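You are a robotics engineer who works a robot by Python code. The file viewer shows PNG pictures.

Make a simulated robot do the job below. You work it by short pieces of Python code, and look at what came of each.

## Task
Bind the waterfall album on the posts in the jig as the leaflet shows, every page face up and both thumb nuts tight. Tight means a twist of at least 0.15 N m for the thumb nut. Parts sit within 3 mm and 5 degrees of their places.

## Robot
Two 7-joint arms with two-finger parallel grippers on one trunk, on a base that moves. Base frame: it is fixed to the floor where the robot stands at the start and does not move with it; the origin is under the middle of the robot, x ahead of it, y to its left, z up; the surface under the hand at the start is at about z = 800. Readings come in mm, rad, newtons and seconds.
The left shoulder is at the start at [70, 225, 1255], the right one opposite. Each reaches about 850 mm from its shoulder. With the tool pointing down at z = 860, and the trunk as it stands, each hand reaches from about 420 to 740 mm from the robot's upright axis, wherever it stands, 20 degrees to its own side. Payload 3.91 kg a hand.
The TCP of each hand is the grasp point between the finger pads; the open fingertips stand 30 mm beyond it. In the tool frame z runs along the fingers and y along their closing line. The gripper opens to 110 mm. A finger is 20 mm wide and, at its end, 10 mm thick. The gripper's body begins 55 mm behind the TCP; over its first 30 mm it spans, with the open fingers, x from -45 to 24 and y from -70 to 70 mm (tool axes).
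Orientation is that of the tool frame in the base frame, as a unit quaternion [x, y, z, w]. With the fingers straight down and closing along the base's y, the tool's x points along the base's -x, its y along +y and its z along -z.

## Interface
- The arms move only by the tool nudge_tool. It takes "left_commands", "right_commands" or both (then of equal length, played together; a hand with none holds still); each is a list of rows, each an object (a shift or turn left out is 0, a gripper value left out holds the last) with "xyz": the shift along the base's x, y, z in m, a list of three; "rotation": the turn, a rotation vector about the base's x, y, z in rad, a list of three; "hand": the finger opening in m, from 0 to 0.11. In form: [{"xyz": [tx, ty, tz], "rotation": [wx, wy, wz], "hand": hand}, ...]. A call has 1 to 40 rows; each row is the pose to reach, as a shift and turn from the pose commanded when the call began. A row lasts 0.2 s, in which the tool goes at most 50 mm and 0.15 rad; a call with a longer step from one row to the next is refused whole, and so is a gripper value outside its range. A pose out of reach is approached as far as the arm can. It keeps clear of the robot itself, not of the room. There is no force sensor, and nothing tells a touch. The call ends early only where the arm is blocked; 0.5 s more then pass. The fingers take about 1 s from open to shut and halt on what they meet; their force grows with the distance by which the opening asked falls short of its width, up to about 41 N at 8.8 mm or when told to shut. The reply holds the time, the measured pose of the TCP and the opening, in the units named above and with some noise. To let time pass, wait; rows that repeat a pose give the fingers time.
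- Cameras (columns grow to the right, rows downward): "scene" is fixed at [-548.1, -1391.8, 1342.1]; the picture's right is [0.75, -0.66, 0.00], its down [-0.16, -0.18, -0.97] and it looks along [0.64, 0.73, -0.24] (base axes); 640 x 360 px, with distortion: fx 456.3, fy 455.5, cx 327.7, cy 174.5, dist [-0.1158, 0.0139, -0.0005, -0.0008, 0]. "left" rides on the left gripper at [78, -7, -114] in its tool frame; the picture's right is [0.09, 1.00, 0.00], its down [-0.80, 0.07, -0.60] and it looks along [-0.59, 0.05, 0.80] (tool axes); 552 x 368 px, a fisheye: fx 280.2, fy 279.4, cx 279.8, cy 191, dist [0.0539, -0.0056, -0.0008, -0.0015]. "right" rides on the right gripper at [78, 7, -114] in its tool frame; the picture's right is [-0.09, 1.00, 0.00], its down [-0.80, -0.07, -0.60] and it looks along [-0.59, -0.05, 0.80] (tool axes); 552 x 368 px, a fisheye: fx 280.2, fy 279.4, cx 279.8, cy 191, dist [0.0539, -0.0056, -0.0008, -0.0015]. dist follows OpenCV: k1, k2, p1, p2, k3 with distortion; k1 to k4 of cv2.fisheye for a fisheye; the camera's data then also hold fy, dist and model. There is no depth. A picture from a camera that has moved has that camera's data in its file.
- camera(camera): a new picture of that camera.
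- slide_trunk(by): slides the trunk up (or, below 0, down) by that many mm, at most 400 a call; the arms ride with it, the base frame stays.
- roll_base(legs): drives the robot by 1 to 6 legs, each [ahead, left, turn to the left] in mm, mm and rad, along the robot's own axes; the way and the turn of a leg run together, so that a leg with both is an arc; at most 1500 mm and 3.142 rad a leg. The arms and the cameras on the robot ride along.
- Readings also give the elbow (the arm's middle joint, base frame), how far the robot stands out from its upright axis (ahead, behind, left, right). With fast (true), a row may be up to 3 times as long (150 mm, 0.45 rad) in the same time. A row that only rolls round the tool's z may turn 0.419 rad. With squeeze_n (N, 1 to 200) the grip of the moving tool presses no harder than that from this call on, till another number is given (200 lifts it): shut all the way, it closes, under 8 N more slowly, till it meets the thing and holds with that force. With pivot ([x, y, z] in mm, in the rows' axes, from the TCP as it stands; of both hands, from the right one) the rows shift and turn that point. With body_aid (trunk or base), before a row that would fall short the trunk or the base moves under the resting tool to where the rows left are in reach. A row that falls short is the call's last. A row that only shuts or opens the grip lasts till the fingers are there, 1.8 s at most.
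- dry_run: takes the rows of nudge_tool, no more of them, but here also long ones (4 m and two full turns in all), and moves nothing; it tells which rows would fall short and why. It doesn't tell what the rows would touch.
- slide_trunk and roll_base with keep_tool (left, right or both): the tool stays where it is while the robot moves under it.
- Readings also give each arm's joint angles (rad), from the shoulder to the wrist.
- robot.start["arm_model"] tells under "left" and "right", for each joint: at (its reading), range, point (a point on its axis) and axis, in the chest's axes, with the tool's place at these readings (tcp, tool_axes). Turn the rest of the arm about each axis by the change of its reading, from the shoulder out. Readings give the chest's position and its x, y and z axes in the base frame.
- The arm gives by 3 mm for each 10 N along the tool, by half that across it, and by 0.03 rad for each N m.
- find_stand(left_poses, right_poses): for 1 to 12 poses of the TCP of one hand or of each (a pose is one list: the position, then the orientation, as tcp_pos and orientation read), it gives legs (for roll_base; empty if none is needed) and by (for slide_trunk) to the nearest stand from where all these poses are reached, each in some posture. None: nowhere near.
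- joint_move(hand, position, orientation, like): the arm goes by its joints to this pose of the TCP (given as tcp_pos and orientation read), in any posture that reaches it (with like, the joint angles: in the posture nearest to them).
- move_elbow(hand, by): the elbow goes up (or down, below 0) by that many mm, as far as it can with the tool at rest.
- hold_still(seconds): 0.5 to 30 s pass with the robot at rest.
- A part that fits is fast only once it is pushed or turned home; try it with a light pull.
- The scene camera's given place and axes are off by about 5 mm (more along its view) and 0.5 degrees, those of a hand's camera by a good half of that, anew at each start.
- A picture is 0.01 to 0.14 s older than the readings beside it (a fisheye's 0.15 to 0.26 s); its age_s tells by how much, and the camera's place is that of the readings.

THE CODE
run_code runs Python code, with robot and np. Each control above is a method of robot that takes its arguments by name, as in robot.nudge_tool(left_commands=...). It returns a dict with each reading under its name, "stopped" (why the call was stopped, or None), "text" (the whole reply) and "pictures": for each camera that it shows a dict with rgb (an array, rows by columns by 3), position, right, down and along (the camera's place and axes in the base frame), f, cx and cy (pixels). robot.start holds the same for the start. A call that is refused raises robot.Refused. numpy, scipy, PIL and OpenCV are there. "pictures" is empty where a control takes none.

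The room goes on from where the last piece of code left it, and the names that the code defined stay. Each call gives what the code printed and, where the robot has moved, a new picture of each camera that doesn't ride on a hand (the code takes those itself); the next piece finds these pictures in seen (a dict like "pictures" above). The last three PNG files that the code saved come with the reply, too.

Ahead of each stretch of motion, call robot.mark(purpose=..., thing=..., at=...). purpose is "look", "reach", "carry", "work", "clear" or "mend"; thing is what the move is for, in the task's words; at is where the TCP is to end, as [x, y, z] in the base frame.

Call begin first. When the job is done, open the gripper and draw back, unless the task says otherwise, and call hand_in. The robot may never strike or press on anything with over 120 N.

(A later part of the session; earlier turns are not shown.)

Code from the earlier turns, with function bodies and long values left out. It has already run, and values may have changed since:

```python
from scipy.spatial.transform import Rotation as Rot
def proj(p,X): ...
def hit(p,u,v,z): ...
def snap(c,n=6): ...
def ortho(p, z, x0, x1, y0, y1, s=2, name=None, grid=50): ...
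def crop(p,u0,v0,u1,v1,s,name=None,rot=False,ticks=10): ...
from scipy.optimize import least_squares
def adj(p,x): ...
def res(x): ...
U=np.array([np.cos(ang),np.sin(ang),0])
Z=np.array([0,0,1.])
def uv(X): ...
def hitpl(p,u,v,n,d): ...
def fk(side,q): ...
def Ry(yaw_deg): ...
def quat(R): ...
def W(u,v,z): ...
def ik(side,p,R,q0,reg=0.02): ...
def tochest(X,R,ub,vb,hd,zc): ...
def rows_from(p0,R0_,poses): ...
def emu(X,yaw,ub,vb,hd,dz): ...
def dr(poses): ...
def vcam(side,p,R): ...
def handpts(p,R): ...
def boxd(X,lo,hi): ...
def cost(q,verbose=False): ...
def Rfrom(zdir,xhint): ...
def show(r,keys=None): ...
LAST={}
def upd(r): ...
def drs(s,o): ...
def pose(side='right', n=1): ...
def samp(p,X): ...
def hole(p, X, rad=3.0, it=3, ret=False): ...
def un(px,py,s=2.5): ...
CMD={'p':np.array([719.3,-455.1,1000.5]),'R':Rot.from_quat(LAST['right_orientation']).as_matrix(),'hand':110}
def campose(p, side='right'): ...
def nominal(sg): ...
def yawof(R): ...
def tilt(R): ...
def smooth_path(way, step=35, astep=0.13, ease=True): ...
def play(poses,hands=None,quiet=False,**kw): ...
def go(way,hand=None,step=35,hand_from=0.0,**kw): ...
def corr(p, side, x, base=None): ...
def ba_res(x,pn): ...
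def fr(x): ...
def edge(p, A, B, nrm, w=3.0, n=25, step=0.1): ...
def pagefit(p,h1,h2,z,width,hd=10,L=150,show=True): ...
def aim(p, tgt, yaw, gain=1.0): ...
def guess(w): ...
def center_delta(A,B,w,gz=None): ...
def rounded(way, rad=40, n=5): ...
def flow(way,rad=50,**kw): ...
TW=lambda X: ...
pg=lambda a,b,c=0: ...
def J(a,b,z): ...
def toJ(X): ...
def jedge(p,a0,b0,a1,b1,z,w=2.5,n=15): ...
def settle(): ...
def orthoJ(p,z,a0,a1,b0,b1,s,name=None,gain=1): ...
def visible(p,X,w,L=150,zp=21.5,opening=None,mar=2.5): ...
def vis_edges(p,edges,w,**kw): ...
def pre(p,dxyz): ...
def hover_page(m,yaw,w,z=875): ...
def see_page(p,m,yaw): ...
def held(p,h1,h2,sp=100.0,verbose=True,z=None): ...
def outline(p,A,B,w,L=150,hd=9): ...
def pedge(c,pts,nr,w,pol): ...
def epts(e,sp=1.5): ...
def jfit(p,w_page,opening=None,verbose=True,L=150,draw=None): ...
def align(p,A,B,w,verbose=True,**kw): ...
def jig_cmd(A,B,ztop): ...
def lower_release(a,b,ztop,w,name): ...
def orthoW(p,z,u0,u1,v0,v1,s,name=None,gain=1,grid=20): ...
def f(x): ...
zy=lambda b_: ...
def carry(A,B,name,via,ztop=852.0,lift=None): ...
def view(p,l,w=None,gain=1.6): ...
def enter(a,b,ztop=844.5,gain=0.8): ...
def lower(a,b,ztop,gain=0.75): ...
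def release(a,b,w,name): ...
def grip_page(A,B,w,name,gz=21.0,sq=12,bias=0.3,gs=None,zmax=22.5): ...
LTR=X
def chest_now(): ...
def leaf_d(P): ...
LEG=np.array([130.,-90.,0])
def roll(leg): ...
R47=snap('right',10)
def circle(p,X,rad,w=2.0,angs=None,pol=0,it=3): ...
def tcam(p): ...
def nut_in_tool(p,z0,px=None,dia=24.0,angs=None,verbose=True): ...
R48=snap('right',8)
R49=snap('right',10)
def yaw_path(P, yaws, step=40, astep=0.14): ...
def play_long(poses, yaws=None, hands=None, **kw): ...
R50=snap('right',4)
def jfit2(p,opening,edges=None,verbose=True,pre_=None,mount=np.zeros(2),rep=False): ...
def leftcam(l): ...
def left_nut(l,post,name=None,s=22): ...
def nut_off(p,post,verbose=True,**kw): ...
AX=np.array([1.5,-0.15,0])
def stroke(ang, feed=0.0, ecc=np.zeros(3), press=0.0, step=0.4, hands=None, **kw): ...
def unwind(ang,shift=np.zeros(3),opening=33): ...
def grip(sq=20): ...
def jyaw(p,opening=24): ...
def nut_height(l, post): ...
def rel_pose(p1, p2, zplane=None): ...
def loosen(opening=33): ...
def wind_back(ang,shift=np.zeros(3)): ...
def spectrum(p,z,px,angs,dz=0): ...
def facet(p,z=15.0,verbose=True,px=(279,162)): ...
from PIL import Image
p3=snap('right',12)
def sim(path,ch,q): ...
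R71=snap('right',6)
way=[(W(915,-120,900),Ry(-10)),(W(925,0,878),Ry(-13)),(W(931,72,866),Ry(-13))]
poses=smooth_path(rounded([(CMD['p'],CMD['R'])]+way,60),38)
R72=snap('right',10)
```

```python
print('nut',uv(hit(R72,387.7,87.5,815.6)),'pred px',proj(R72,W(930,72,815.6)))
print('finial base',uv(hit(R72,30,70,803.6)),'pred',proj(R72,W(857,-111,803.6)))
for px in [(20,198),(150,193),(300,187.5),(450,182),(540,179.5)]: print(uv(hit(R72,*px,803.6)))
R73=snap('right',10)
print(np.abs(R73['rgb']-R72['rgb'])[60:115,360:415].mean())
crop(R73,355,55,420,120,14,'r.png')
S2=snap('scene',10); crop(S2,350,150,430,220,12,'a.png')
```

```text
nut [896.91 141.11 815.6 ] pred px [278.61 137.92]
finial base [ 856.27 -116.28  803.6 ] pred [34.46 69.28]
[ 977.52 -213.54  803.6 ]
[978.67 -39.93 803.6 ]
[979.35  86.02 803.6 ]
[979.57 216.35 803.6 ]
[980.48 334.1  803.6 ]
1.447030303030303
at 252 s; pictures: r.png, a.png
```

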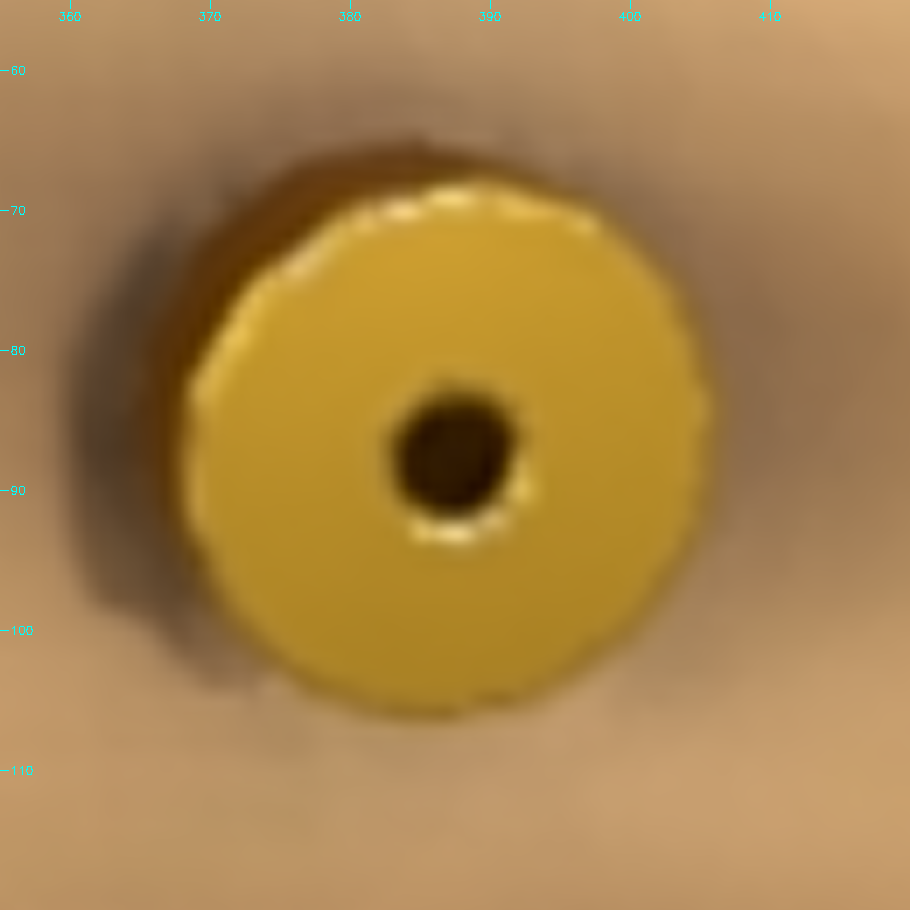

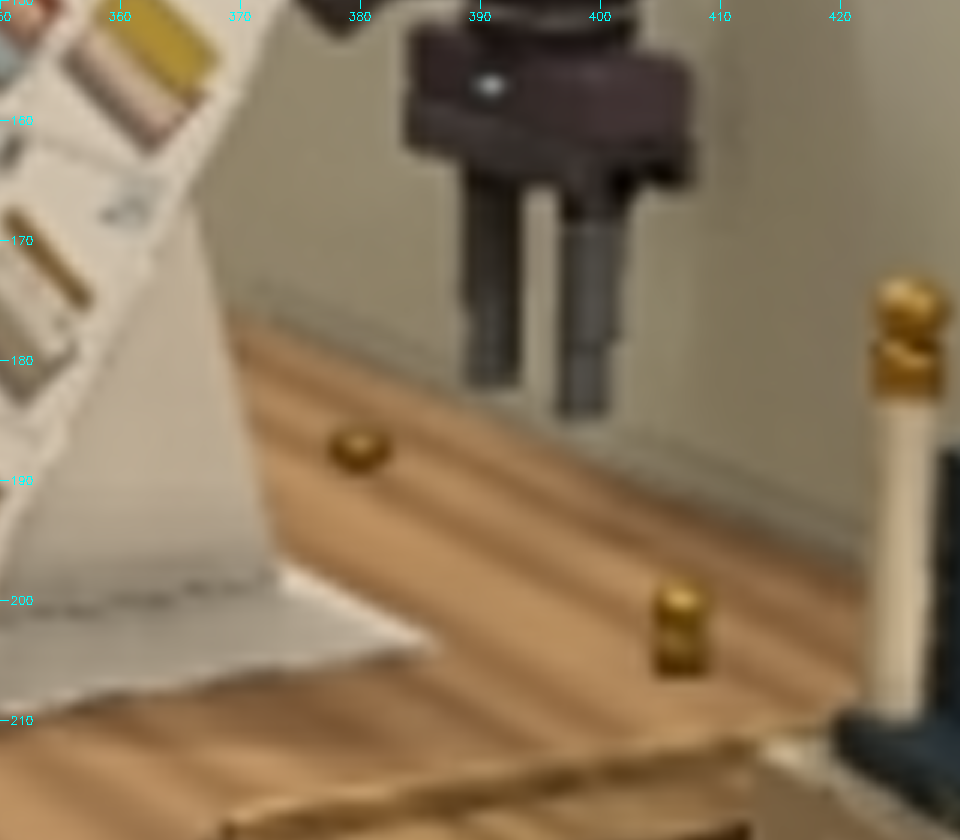

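```python
q0=np.array(LAST['right_joint angles']); ch=chest_now(); print(uv(ch))
for dz in (0,-20,-40):
    sim([(898,141,866,0),(898,141,832,0)],ch+Z*dz,q0)
for y_ in (0,):
    ps=smooth_path(rounded([(CMD['p'],CMD['R']),(W(898,141,862),Ry(y_)),(W(898,141,831),Ry(y_))],20),25)
    print(robot.dry_run(right_commands=rows_from(CMD['p'],CMD['R'],ps))['text'][:1500])
print(LAST)
# easel's rear leg and foot from the earlier picture
print(uv(hit(R47,(1207-690)/1.25,206/1.25,804.5)),uv(hit(R47,(1210-690)/1.25,65/1.25,804.5)))
```

```text
[ 362.48  -43.19 1307.4 ]
(898, 141, 866, 0) err 0.0 0.0 q [ 1.31 -0.34 -2.12  0.36 -1.16  0.33  2.41] elbow [ 710.  -57. 1228.] w4 [ 876.  152. 1127.] w5 [ 898.  141. 1056.] fore-leaf 112.0 hand-leaf 60.0 max u 960.0
(898, 141, 832, 0) err 0.0 0.0 q [ 1.27 -0.4  -2.52  0.35 -0.92  0.61  2.67] elbow [ 697.  -49. 1213.] w4 [ 856.  150. 1083.] w5 [ 898.  141. 1022.] fore-leaf 74.0 hand-leaf 76.0 max u 960.0
(898, 141, 866, 0) err 0.0 0.0 q [ 1.35 -0.28 -1.96  0.44 -1.23  0.2   2.37] elbow [ 722.  -69. 1219.] w4 [ 885.  148. 1129.] w5 [ 898.  141. 1056.] fore-leaf 115.0 hand-leaf 60.0 max u 960.0
(898, 141, 832, 0) err 0.0 0.0 q [ 1.28 -0.39 -2.27  0.3  -1.1   0.45  2.46] elbow [ 699.  -49. 1198.] w4 [ 868.  154. 1090.] w5 [ 898.  141. 1022.] fore-leaf 78.0 hand-leaf 76.0 max u 960.0
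(898, 141, 866, 0) err 0.0 0.0 q [ 1.39 -0.24 -1.91  0.54 -1.27  0.16  2.4 ] elbow [ 733.  -80. 1211.] w4 [ 887.  147. 1130.] w5 [ 898.  141. 1056.] fore-leaf 115.0 hand-leaf 60.0 max u 960.0
(898, 141, 832, 0) err 0.0 0.0 q [ 1.31 -0.33 -2.02  0.35 -1.2   0.25  2.35] elbow [ 711.  -59. 1189.] w4 [ 882.  150. 1095.] w5 [ 898.  141. 1022.] fore-leaf 83.0 hand-leaf 76.0 max u 960.0
every row is in reach
{'stopped': None, 'clock': 251.8, 'left_tcp_pos': [495.0, -36.1, 924.9], 'left_orientation': [0.273, 0.793, -0.18, 0.514], 'left_opening': 110.1, 'left_joint angles': [-0.635, 1.148, -1.264, 2.274, 0.855, 0.176, 0.134], 'left_elbow': [329.2, 352.1, 1190.6], 'right_tcp_pos': [913.9, -177.3, 867.9], 'right_orientation': [0.115, 0.993, -0.001, 0.0], 'right_opening': 42.8, 'right_joint angles': [1.347, -0.051, -1.899, 0.66, -1.197, 0.099, 2.562], 'right_elbow': [691.9, -330.8, 1232.3], 'trunk travel left (down, up)': [-803.0, 137.0], 'robot x, y, heading': [335.6, -136.0, -0.01], 'stands out': [633.0, 265.0, 562.0, 282.0], 'chest position': [338.0, -137.9, 1307.4], 'chest axes': [[1.0, -0.0085, -0.0028], [0.0085, 1.0, -0.0014], [0.0028, 0.0013, 1.0]], "right joints allow a turn about the tool's z of": [2.443, -6.109]}
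[789.03  26.26 804.5 ] [799.43 -59.95 804.5 ]
at 252 s; pictures: scene
```

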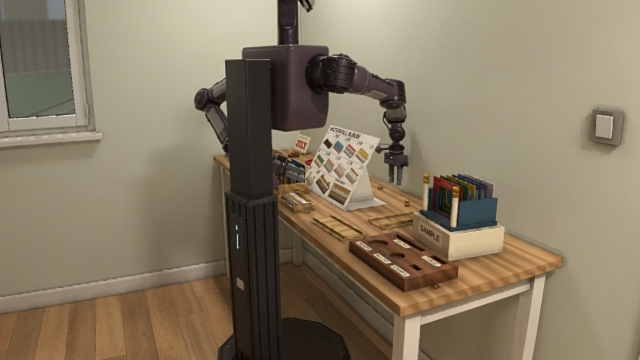

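```python
import cv2
from PIL import ImageDraw
def overlay(S,q,ch,name,box=(300,40,440,215),s=6):
    t,R,pts,ax=fk('right',q); pts=pts+ch
    im=Image.fromarray(np.clip(S['rgb']*1.4,0,255).astype(np.uint8)).crop(box).resize(((box[2]-box[0])*s,(box[3]-box[1])*s),Image.LANCZOS); d=ImageDraw.Draw(im)
    P=[(np.array(proj(S,X))+0.5-box[:2])*s for X in list(pts)+[t+ch]]
    d.line([tuple(x) for x in P],fill='cyan')
    for x in P: d.ellipse([x[0]-3,x[1]-3,x[0]+3,x[1]+3],outline='red')
    x=(np.array(proj(S,LTR))+0.5-box[:2])*s; d.ellipse([x[0]-4,x[1]-4,x[0]+4,x[1]+4],outline='red')
    a=(np.array(proj(S,pts[4]))+0.5-box[:2])*s; b=(np.array(proj(S,pts[4]-Z*50))+0.5-box[:2])*s; d.line([tuple(a+[90,0]),tuple(b+[90,0])],fill='yellow',width=2)
    im.save(name)
overlay(S2,q0,ch,'a.png')
```

```text
at 252 s; pictures: a.png
```

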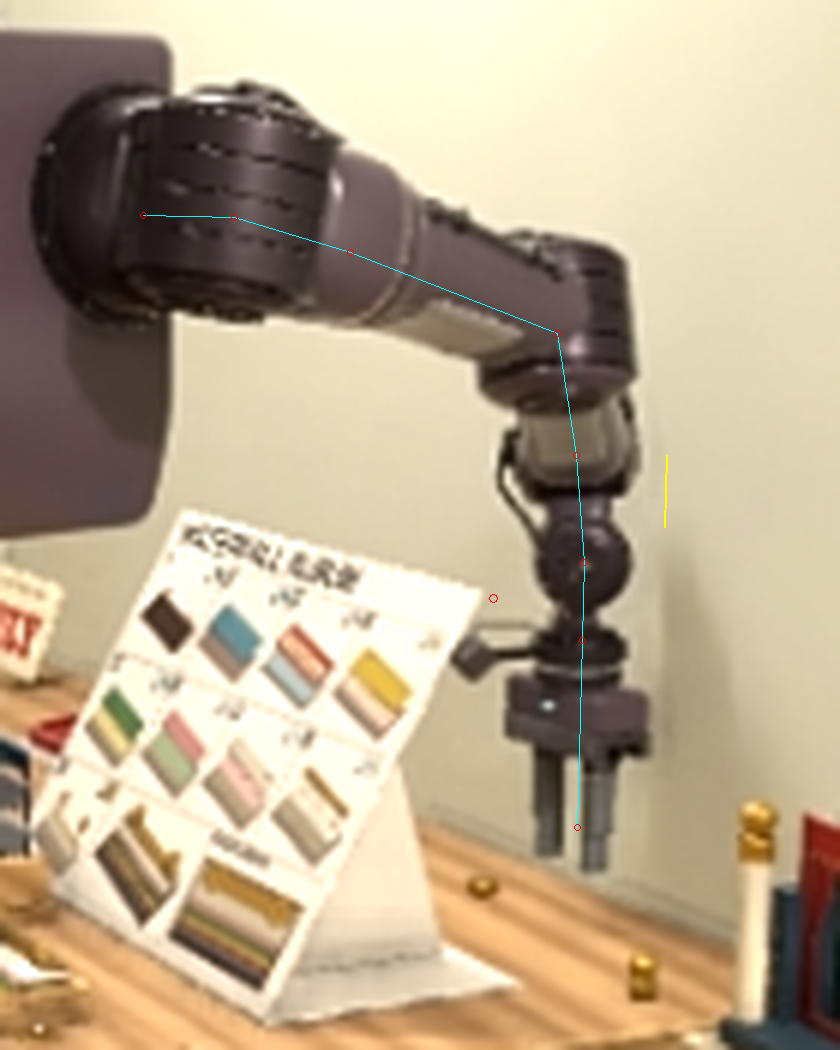

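```python
Xn,rn,en=circle(R73,hit(R73,387.7,87.5,815.6),12,w=2.0,angs=np.arange(0,360,4)); Xh_,rh_,eh_=circle(R73,hit(R73,387.5,87.5,815.6),3,w=1.0,pol=1)
print(uv(Xn),rn,en,uv(Xh_),rh_)
Rn=Ry(10); t,R=pose(); tc,Rc=campose(R73); print(uv(t),uv(tc))
tgt=Xh_-Rn@AX; tgt[2]=849
robot.mark(purpose='reach',thing='second thumb nut',at=[round(tgt[0],1),round(tgt[1],1),832.0])
flow([(tgt+Z*13+uv(np.zeros(3)),Rn),(tgt,Rn)],rad=25,step=25); settle()
R74=snap('right',10); Image.fromarray(np.clip(R74['rgb'],0,255).astype(np.uint8)).resize((1104,736),Image.LANCZOS).save('r.png')
S3=snap('scene',8); overlay(S3,np.array(LAST['right_joint angles']),chest_now(),'a.png')
```

```text
[897.16 140.77 815.6 ] 12.467205781461347 0.1463561418307724 [897.   140.94 815.6 ] 2.882164214874144
[928.17  71.76 867.9 ] [928.48  72.85 867.32]
STOPPED stopped in row 1 (right hand): the arm was blocked; the commanded pose is now the measured one clock: 254.3
left_tcp_pos: [495.0, -34.5, 923.8]
left_orientation: [0.273, 0.793, -0.18, 0.514]
left_opening: 110.1
left_joint angles: [-0.63, 1.148, -1.26, 2.271, 0.852, 0.173, 0.141]
left_elbow: [329.2, 352.1, 1190.6]
right_tcp_pos: [900.3, -160.7, 871.2]
right_orientation: [0.104, 0.995, 0.006, 0.002]
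right_opening: 42.8
right_joint angles: [1.112, -0.03, -1.185, 0.604, -1.36, -0.56, 2.248]
right_elbow: [673.5, -339.7, 1180.7]
right joints allow a turn about the tool's z of: [2.094, -6.109]
trunk travel left (down, up): [-803.0, 137.0]
robot x, y, heading: [335.3, -136.1, -0.01]
stands out: [640.0, 265.0, 561.0, 285.0]
chest position: [334.8, -136.8, 1307.8]
chest axes: [[1.0, -0.0086, -0.0012], [0.0086, 1.0, -0.001], [0.0012, 0.001, 1.0]]
stopped in row 1 (right hand): the arm was blocked; the commanded pose is now the measured one
t 254.3 tcp uv [910.65  84.15 871.2 ] err [ 12.36 -57.57  22.2 ] yaw -11.94 tilt [ 2. 12.] open 42.8 q [ 1.11 -0.03 -1.19  0.6  -1.36 -0.56  2.25] chest 1307.8
at 255 s; pictures: scene, r.png, a.png
```

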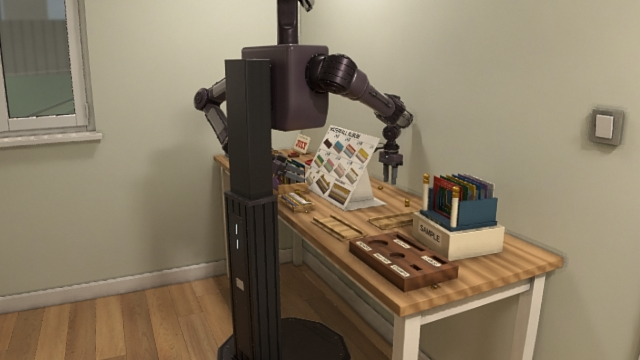

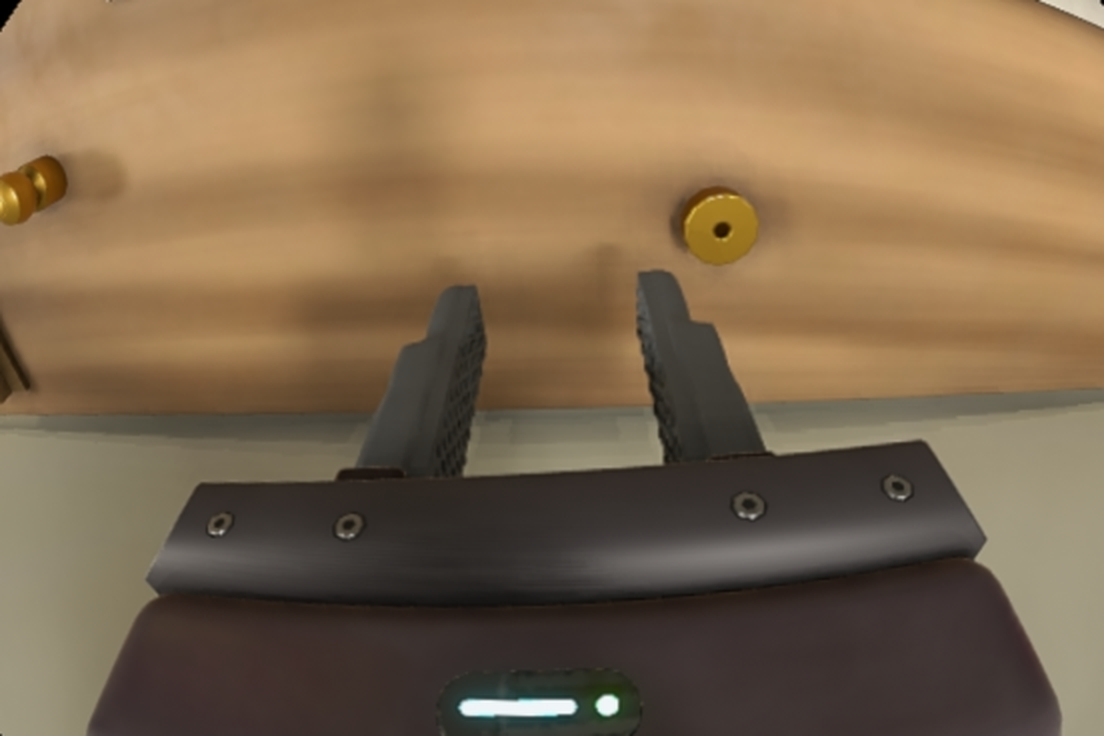

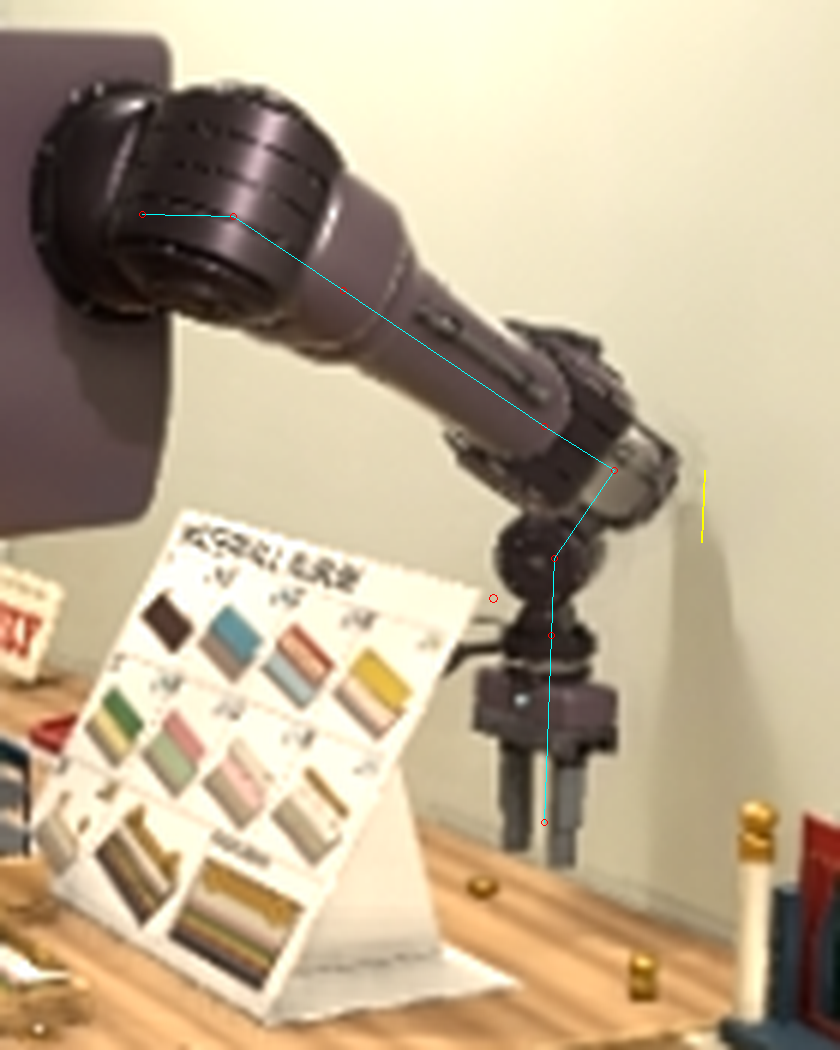

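```python
CMD['p'],CMD['R']=pose()
qn=np.array(LAST['right_joint angles']); ch=chest_now(); print(qn,LAST['right_tcp_pos'])
t,R,pts,ax=fk('right',qn); print('model tcp',uv(t+ch)); print(np.array([uv(p_+ch) for p_ in pts]).round())
# null-space path
def ik3(p,R,q0,q3):
    def f(x):
        q=np.insert(x,2,q3); a,b,_,_=fk('right',q); return np.r_[(a-p)/100,Rot.from_matrix(b@R.T).as_rotvec()*2]
    s=least_squares(f,np.delete(q0,2)); return np.insert(s.x,2,q3),np.linalg.norm(s.fun)
q=qn.copy()
for q3 in np.arange(-1.185,-2.4,-0.15):
    q,e=ik3(t,R,q,q3); _,_,P,_=fk('right',q); P=P+ch
    fore=np.array([P[3]+(P[4]-P[3])*s for s in np.linspace(0,1,12)])
    print(q.round(2),round(e,4),'elbow',uv(P[3]).round(),'w4',uv(P[4]).round(),'leaf',leaf_d(fore).min().round())
d=np.abs(S3['rgb']-S2['rgb']).mean(-1); Image.fromarray(np.clip(d*6,0,255).astype(np.uint8)).resize((1280,720)).save('b.png')
print('nut',uv(hit(R74,361,115,815.6)))
```

```text
[ 1.11 -0.03 -1.18  0.62 -1.36 -0.56  2.25] [900.1, -158.9, 871.3]
model tcp [907.42  92.46 874.1 ]
[[ 466. -173. 1309.]
 [ 484. -240. 1309.]
 [ 562. -217. 1269.]
 [ 740. -143. 1183.]
 [ 933.   59. 1127.]
 [ 906.   90. 1064.]
 [ 907.   90. 1009.]]
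[ 1.11 -0.03 -1.18  0.62 -1.36 -0.56  2.25] 0.0 elbow [ 740. -143. 1184.] w4 [ 933.   60. 1127.] leaf 109.0
[ 1.16 -0.02 -1.34  0.63 -1.35 -0.42  2.32] 0.0 elbow [ 744. -142. 1195.] w4 [ 928.   68. 1132.] leaf 117.0
[ 1.21 -0.02 -1.48  0.66 -1.32 -0.28  2.39] 0.0 elbow [ 749. -141. 1206.] w4 [ 922.   75. 1136.] leaf 124.0
[ 1.26 -0.02 -1.63  0.69 -1.28 -0.14  2.46] 0.0 elbow [ 752. -139. 1218.] w4 [ 915.   82. 1138.] leaf 132.0
[ 1.32 -0.03 -1.78  0.72 -1.23 -0.01  2.55] 0.0 elbow [ 755. -137. 1230.] w4 [ 907.   88. 1139.] leaf 138.0
[ 1.37 -0.04 -1.93  0.77 -1.16  0.12  2.64] 0.0 elbow [ 758. -133. 1244.] w4 [ 898.   92. 1139.] leaf 141.0
[ 1.43 -0.06 -2.08  0.82 -1.08  0.23  2.74] 0.0 elbow [ 759. -129. 1259.] w4 [ 890.   94. 1137.] leaf 140.0
[ 1.49 -0.08 -2.23  0.87 -0.97  0.34  2.85] 0.0 elbow [ 759. -123. 1275.] w4 [ 881.   94. 1135.] leaf 137.0
[ 1.56 -0.11 -2.38  0.92 -0.84  0.44  2.99] 0.0 elbow [ 757. -115. 1291.] w4 [ 874.   91. 1132.] leaf 132.0
nut [896.37 142.27 815.6 ]
at 255 s; pictures: b.png
```

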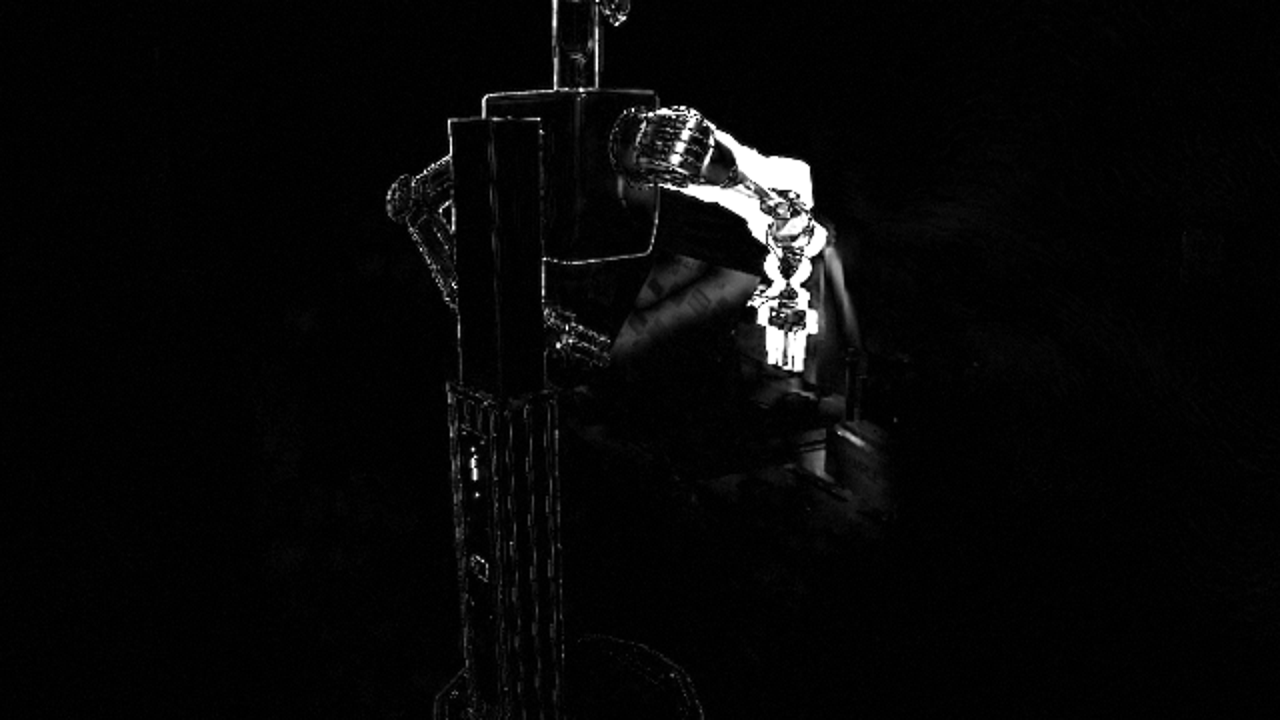

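```python
robot.mark(purpose='mend',thing='right forearm off the wall',at=CMD['p'].round(1).tolist())
r=upd(robot.move_elbow(hand='right',by=50)); print(r['text'])
CMD['p'],CMD['R']=pose()
S4=snap('scene',8); overlay(S4,np.array(LAST['right_joint angles']),chest_now(),'a.png')
qn=np.array(LAST['right_joint angles']); ch=chest_now(); t,R,pts,ax=fk('right',qn); print(np.array([uv(p_+ch) for p_ in pts]).round())
L74=snap('left',6); Image.fromarray(np.clip(L74['rgb'],0,255).astype(np.uint8)).resize((1104,736),Image.LANCZOS).save('l.png')
```

```text
clock: 256.3
left_tcp_pos: [494.6, -34.5, 923.9]
left_orientation: [0.274, 0.793, -0.181, 0.514]
left_opening: 110.1
left_joint angles: [-0.634, 1.147, -1.262, 2.271, 0.855, 0.178, 0.136]
left_elbow: [330.2, 352.2, 1187.9]
right_tcp_pos: [900.9, -159.4, 870.1]
right_orientation: [0.105, 0.995, 0.005, 0.002]
right_opening: 42.8
right_joint angles: [1.316, -0.024, -1.782, 0.728, -1.23, -0.016, 2.546]
right_elbow: [690.4, -342.1, 1228.3]
trunk travel left (down, up): [-803.0, 137.0]
robot x, y, heading: [334.5, -139.5, -0.009]
stands out: [621.0, 265.0, 562.0, 280.0]
chest position: [337.5, -137.8, 1307.6]
chest axes: [[1.0, -0.0085, -0.0027], [0.0085, 1.0, -0.0014], [0.0027, 0.0013, 1.0]]
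[[ 466. -173. 1308.]
 [ 484. -240. 1308.]
 [ 568. -215. 1286.]
 [ 756. -138. 1230.]
 [ 908.   87. 1139.]
 [ 907.   88. 1064.]
 [ 908.   89. 1009.]]
at 256 s; pictures: scene, a.png, l.png
```

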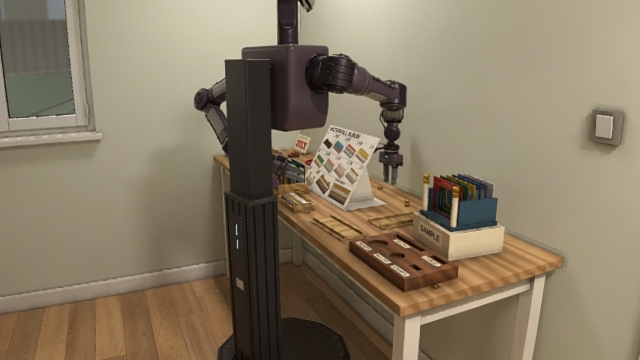

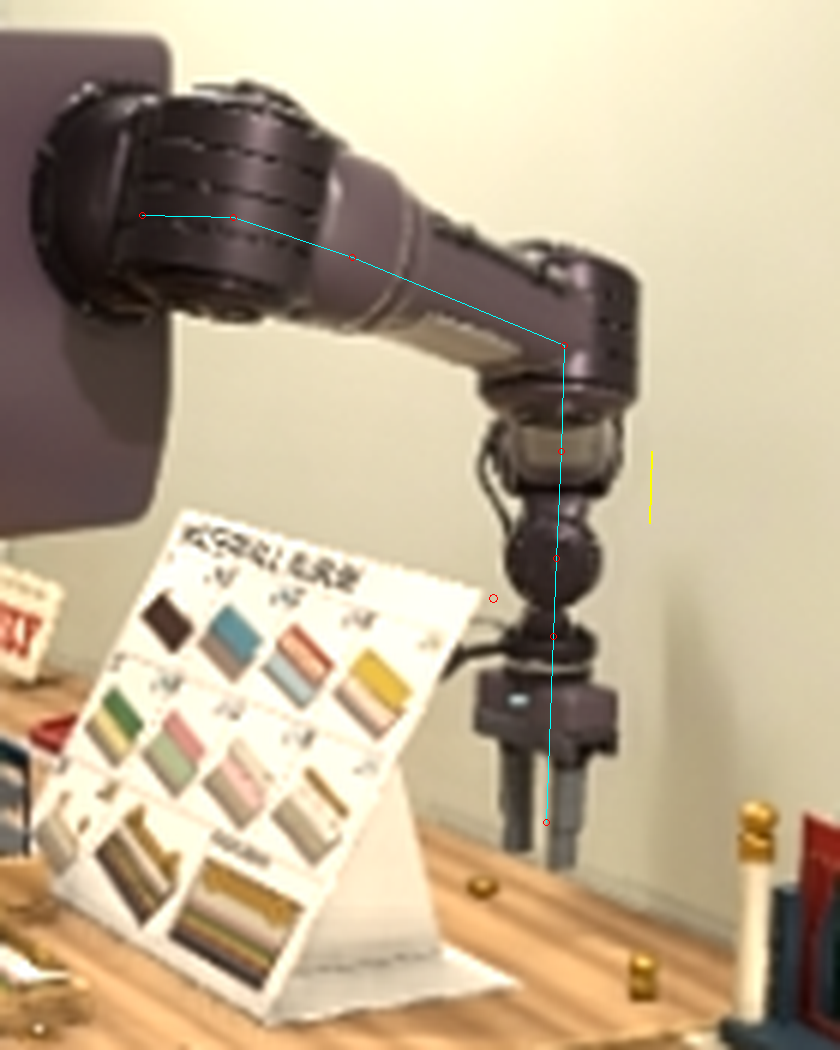

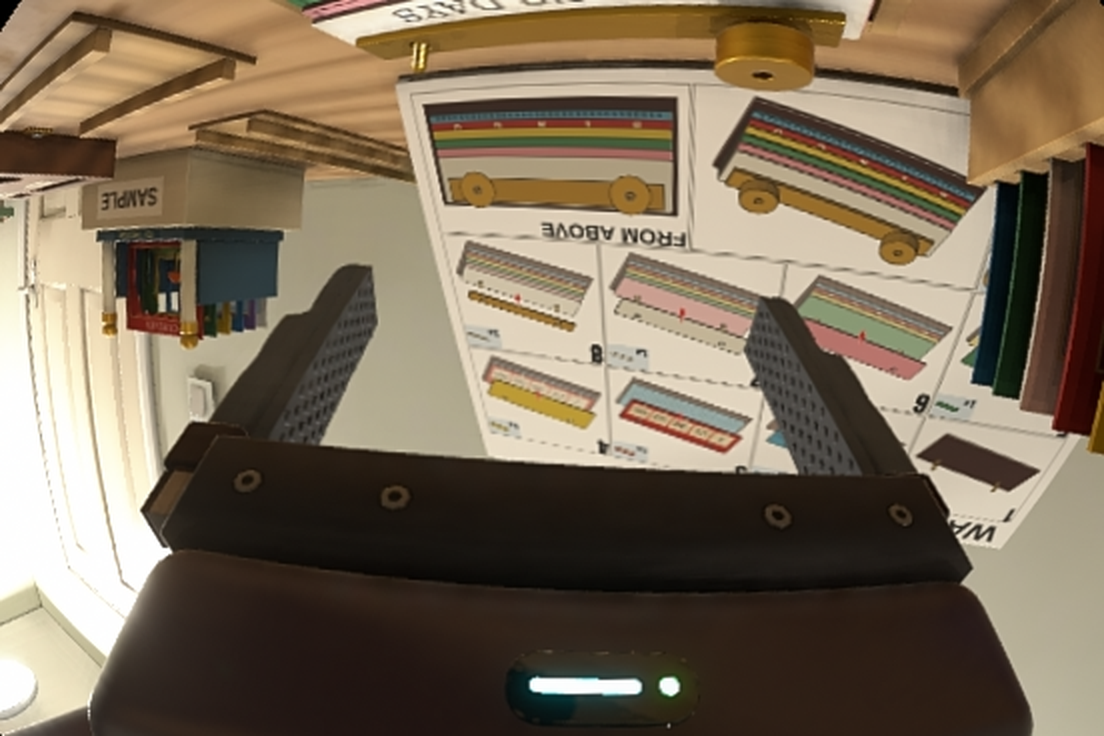

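```python
def ride(leg,X,base):
    a,l_,th=leg; h=base[2]; d=Rot.from_euler('z',h+th/2).as_matrix()@np.array([a,l_,0.])*np.sinc(th/2/np.pi)
    o=np.array([base[0],base[1],0.]); return o+d+(np.atleast_2d(X)-o)@Rot.from_euler('z',th).as_matrix().T
base=np.array([335.3,-137.5,-0.009]); th=0.14
NB=(hit(R74,361,115,815.6)+Xh_)/2; tg=NB-Ry(-4)@AX
t,R=pose()
s_=least_squares(lambda x:(ride([x[0],x[1],th],t,base)[0]-tg)[:2],[0,0]); leg2=[s_.x[0],s_.x[1],th]; print(leg2)
tl,Rl=pose('left'); hl=handpts(tl,Rl)
for f in (0,0.5,1):
    lg=[leg2[0]*f,leg2[1]*f,th*f]; H=np.array([uv(x) for x in ride(lg,hl,base)]); P=ride(lg,pts+ch,base); fore=np.array([P[3]+(P[4]-P[3])*s for s in np.linspace(0,1,12)])
    print(f,'left hand max v',H[H[:,1].argmax()].round(),'min z',H[H[:,2].argmin()].round(),'tcp',uv(ride(lg,t,base)[0]).round(),'w4',uv(P[4]).round(),'elbow',uv(P[3]).round(),'fore-leaf',leaf_d(fore).min().round(),'cam-leaf',leaf_d(ride(lg,handpts(t,R),base)).min().round())
q,e=ik3(t-ch-Z*38,Ry(-12),qn,-1.78); print('after descent',q.round(2),e)
r=robot.dry_run(right_commands=[{'xyz':[0,0,-0.019]},{'xyz':[0,0,-0.038]}]); print({k:v for k,v in r.items() if k!='pictures'})
```

```text
[np.float64(3.872160029681742), np.float64(-21.589171069556723), 0.14]
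0 left hand max v [412. 206. 946.] min z [340. 160. 874.] tcp [911.  86. 870.] w4 [ 908.   87. 1139.] elbow [ 756. -138. 1230.] fore-leaf 138.0 cam-leaf 66.0
0.5 left hand max v [399. 199. 946.] min z [330. 148. 874.] tcp [905. 114. 870.] w4 [ 902.  115. 1139.] elbow [ 767. -119. 1230.] fore-leaf 139.0 cam-leaf 62.0
1 left hand max v [387. 191. 946.] min z [322. 136. 874.] tcp [898. 142. 870.] w4 [ 895.  143. 1139.] elbow [ 776. -101. 1230.] fore-leaf 139.0 cam-leaf 56.0
after descent [ 1.22 -0.12 -1.78  0.49 -1.19 -0.02  2.42] 3.4399328639508583e-10
{'stopped': None, 'text': 'every row is in reach', 'every row is in reach': ''}
at 256 s; pictures: scene
```

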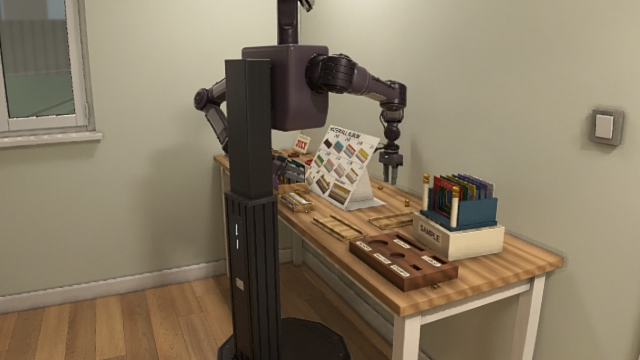

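```python
robot.mark(purpose='reach',thing='second thumb nut',at=[round(tg[0],1),round(tg[1],1),870.0])
p0_,R0_=pose()
r=upd(robot.roll_base(legs=[[float(leg2[0]),float(leg2[1]),th]])); settle(); print(r['stopped'],LAST)
t,R=pose(); print('tcp',uv(t),yawof(R),tilt(R))
CMD['p']=CMD['p']+(t-p0_)*[1,1,0]; CMD['R']=Rot.from_euler('z',yawof(R)-yawof(R0_),degrees=True).as_matrix()@CMD['R']
R75=snap('right',10); Image.fromarray(np.clip(R75['rgb'],0,255).astype(np.uint8)).resize((1104,736),Image.LANCZOS).save('r.png')
```

```text
None {'stopped': None, 'clock': 258.3, 'left_tcp_pos': [485.1, -35.4, 923.2], 'left_orientation': [0.217, 0.81, -0.142, 0.526], 'left_opening': 110.1, 'left_joint angles': [-0.634, 1.147, -1.262, 2.271, 0.855, 0.178, 0.136], 'left_elbow': [270.0, 323.7, 1192.3], 'right_tcp_pos': [903.2, -101.9, 868.4], 'right_orientation': [0.034, 0.999, 0.007, 0.002], 'right_opening': 42.8, 'right_joint angles': [1.314, -0.024, -1.78, 0.728, -1.232, -0.017, 2.545], 'right_elbow': [720.5, -307.9, 1227.5], 'trunk travel left (down, up)': [-803.0, 137.0], 'robot x, y, heading': [336.6, -159.5, 0.136], 'stands out': [621.0, 265.0, 562.0, 280.0], 'chest position': [342.3, -156.7, 1307.7], 'chest axes': [[0.9916, 0.1296, -0.0027], [-0.1296, 0.9916, -0.0013], [0.0025, 0.0016, 1.0]], "right joints allow a turn about the tool's z of": [2.094, -6.109], 'stopped in row 1 (right hand)': 'the arm was blocked; the commanded pose is now the measured one'}
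tcp [897.83 141.61 868.4 ] -3.8999346581958463 [ 0.63 14.55]
at 258 s; pictures: scene, r.png
```

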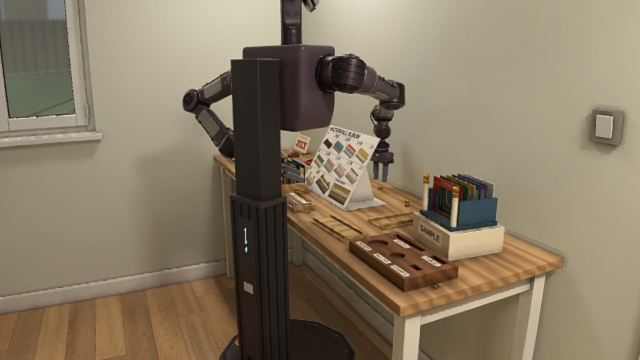

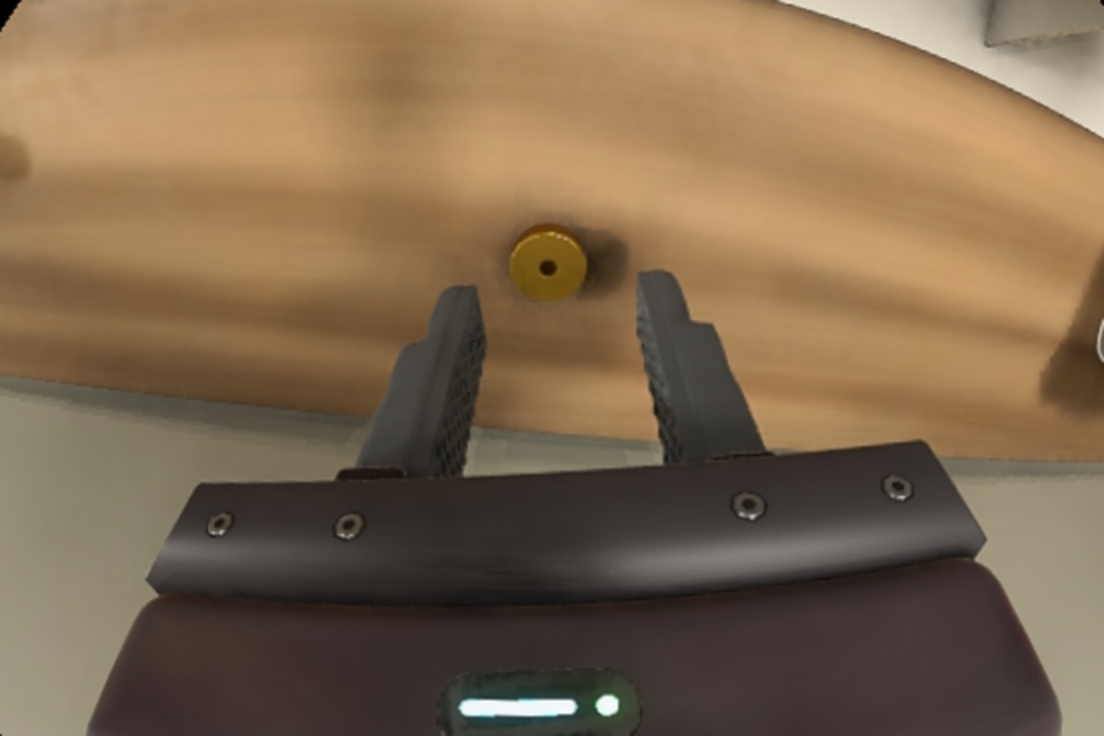

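```python
LAST.pop('stopped in row 1 (right hand)',None)
Xh_,rh_,eh_=circle(R75,hit(R75,274,133.6,815.6),3,w=1.0,pol=1); Xn,rn,en=circle(R75,Xh_,12,w=1.5,angs=np.arange(-100,100,4))
tc,Rc=campose(R75); print(uv(Xh_),rh_,uv(Xn),rn,'tcp',uv(tc),'cmd',uv(CMD['p']))
XA,rA,_=circle(R47,hit(R47,(1044-690)/1.25,170/1.25,815.6),3,w=1.0,pol=1); print('A',uv(XA),circle(R47,XA,12,w=1.5,angs=np.arange(-100,100,4)+78)[1],uv(campose(R47)[0]))
Rn=Ry(-4); tgt=Xh_-Rn@AX; tgt[2]=833.0; print(uv(tgt))
d=tgt-tc; d[2]=833.0-CMD['p'][2]
robot.mark(purpose='reach',thing='second thumb nut',at=tgt.round(1).tolist())
P0=CMD['p'].copy()
play([(P0+d*[1,1,0.25],Rn),(P0+d*[1,1,0.7],Rn),(P0+d,Rn)]); settle()
R76=snap('right',10); crop(R76,215,105,345,215,8,'r.png')
```

```text
[896.73 139.6  815.6 ] 2.7613822747092027 [896.5  139.62 815.6 ] 12.614175142345296 tcp [896.63 142.88 870.12] cmd [897.83 141.61 870.1 ]
A [889.01  -9.78 815.6 ] 11.973168362787694 [890.95  -9.95 866.52]
[898.17 140.04 833.  ]
t 260.0 tcp uv [897.93 138.63 833.6 ] err [-1.44 -0.14  0.6 ] yaw -4.01 tilt [-7.  4.] open 42.8 q [ 1.24 -0.1  -1.82  0.56 -1.18  0.01  2.47] chest 1307.7
at 261 s; pictures: scene, r.png
```

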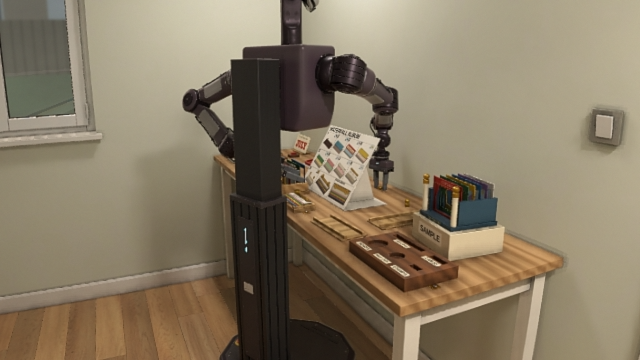

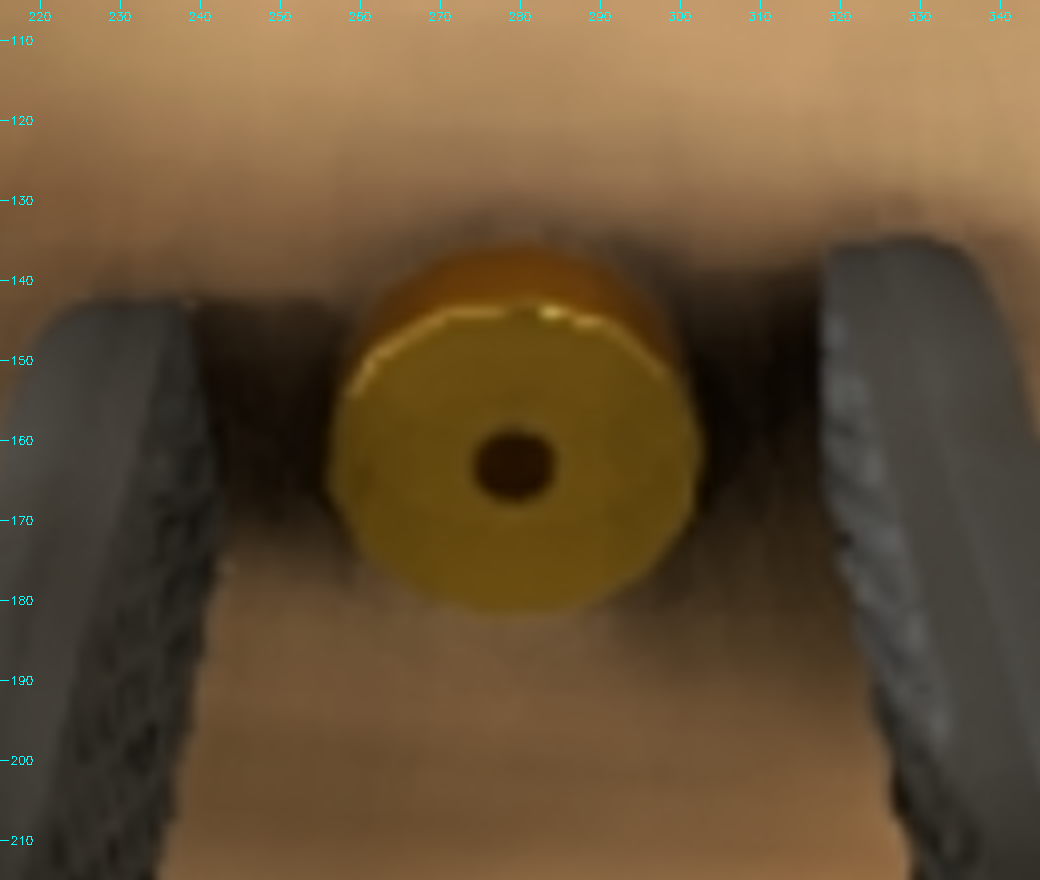

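```python
def nutsize(p,px,z=15.1):
    q=tcam(p); Xh,rh,eh=circle(q,hit(q,*px,z),3,w=1.5,pol=1)
    X,rad,e=circle(q,Xh,12,w=1.5,angs=np.r_[np.arange(70,291,3)],pol=0)
    return proj(q,Xh).round(2),Xh.round(2),round(rh,2),X.round(2),round(rad,2),round(e,2)
print('B now',nutsize(R76,(279.2,163.2)))
print('A before closing',nutsize(R48,(278,158)))
print('A held',nutsize(R49,(279,159.5)),nutsize(R50,(279,159.5)))
print('A on post',nutsize(p3,(279.3,163.6)))
print(nut_in_tool(R76,15,(279.2,163.2))); print(nut_in_tool(R48,17,(278,158)))
crop(R48,215,105,345,215,8,'a.png')
```

```text
B now (array([279.29, 163.34]), array([ 0.86, -0.02, 15.1 ]), np.float64(2.76), array([ 1.19,  0.07, 15.1 ]), np.float64(12.49), np.float64(0.08))
A before closing (array([277.72, 158.09]), array([ 4.17, -0.57, 15.1 ]), np.float64(2.8), array([ 4.38, -0.91, 15.1 ]), np.float64(11.86), np.float64(0.14))
A held (array([279.07, 159.5 ]), array([ 3.25,  0.07, 15.1 ]), np.float64(2.85), array([ 4.01, -0.46, 15.1 ]), np.float64(12.5), np.float64(0.15)) (array([279.4 , 159.63]), array([ 3.15,  0.24, 15.1 ]), np.float64(3.13), array([ 3.4 , -0.11, 15.1 ]), np.float64(11.85), np.float64(0.12))
A on post (array([279.31, 163.66]), array([ 0.66, -0.03, 15.1 ]), np.float64(2.76), array([ 0.32, -0.03, 15.1 ]), np.float64(11.98), np.float64(0.14))
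nut top in tool [ 4.01  0.27 10.27] fit 0.102 hole [ 3.74  0.24 10.27] 5.32 px [279.31 162.89]
(array([ 4.01,  0.27, 10.27]), array([ 3.74,  0.24, 10.27]))
nut top in tool [ 4.04 -0.87 15.98] fit 0.14 hole [ 3.67 -0.62 15.98] 5.63 px [277.18 157.53]
(array([ 4.04, -0.87, 15.98]), array([ 3.67, -0.62, 15.98]))
at 261 s; pictures: a.png
```

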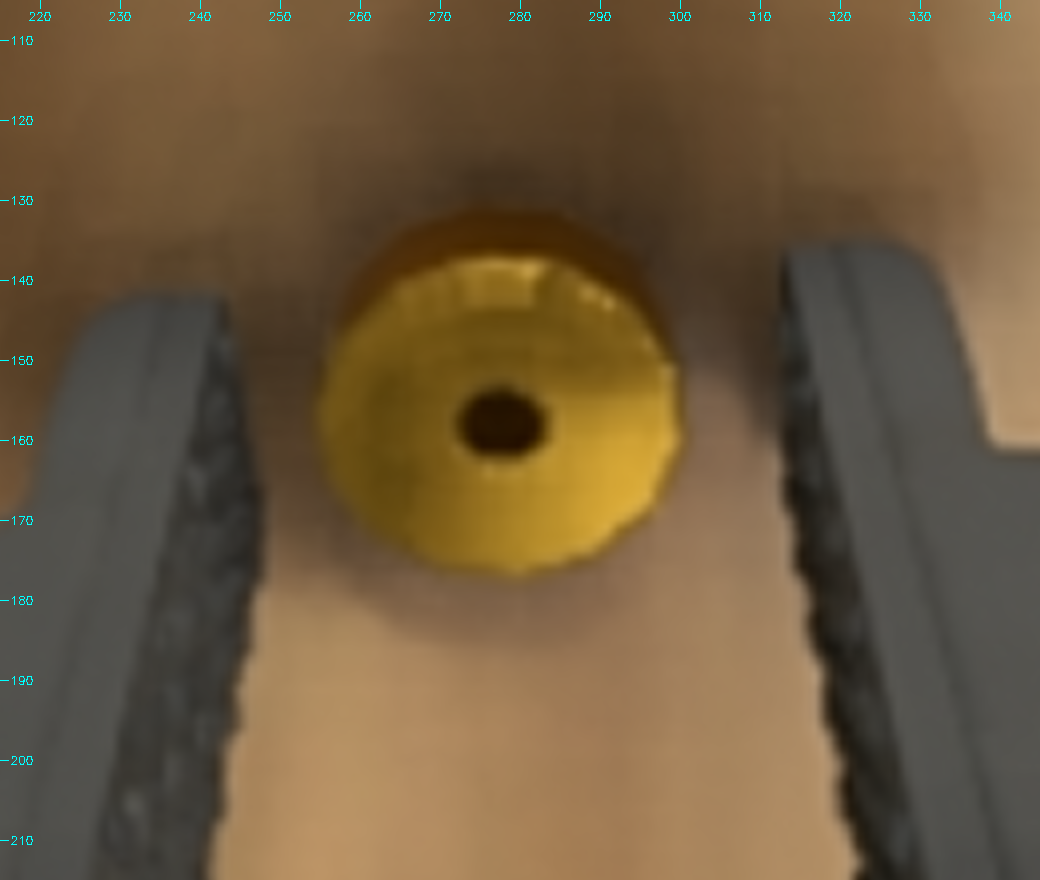

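```python
obs=[]
for p_,px in ((R73,(387.5,87.5)),(R74,(361,115)),(R75,(274,133.6)),(R76,(279.3,163.3))):
    X,r_,e=circle(p_,hit(p_,*px,816),3,w=1.2,pol=1); Xo,ro,eo=circle(p_,X,12.2,w=1.5); obs.append((p_,proj(p_,X))); print(uv(X),round(r_,2),uv(Xo),round(ro,2),round(eo,2),'tcp',uv(campose(p_)[0]))
def tri2(obs):
    s=least_squares(lambda X:np.concatenate([np.array(proj(p_,X))-px for p_,px in obs]),NB); return uv(s.x),s.fun.round(2)
print(tri2(obs)); print(tri2([obs[0],obs[2]])); print(tri2([obs[0],obs[3]])); print(tri2([obs[1],obs[3]]))
Image.fromarray(np.clip(R76['rgb']*1.3,0,255).astype(np.uint8)).resize((1104,736),Image.LANCZOS).save('r.png')
S5=snap('scene',12); crop(S5,365,165,405,200,24,'a.png')
```

```text
[896.89 140.79 816.  ] 2.88 [897.05 140.62 816.  ] 12.43 0.15 tcp [928.48  72.85 867.32]
[895.92 141.79 816.  ] 2.81 [896.2  141.81 816.  ] 12.57 0.12 tcp [909.22  87.98 870.46]
[896.54 139.58 816.  ] 2.76 [896.39 139.57 816.  ] 12.58 0.08 tcp [896.63 142.88 870.12]
[897.41 140.25 816.  ] 2.79 [897.12 140.23 816.  ] 12.57 0.11 tcp [897.61 140.3  832.43]
(array([895.3 , 139.93, 819.34]), array([ 0.76, -1.01, -1.32,  0.94,  0.7 ,  0.48, -0.14, -0.27]))
(array([895.89, 139.68, 818.34]), array([-0.27, -0.55,  0.23,  0.61]))
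(array([896.4 , 140.13, 817.72]), array([ 0.,  0., -0., -0.]))
(array([893.45, 139.75, 822.67]), array([ 0.09,  0.13, -0.06, -0.11]))
at 261 s; pictures: r.png, a.png
```

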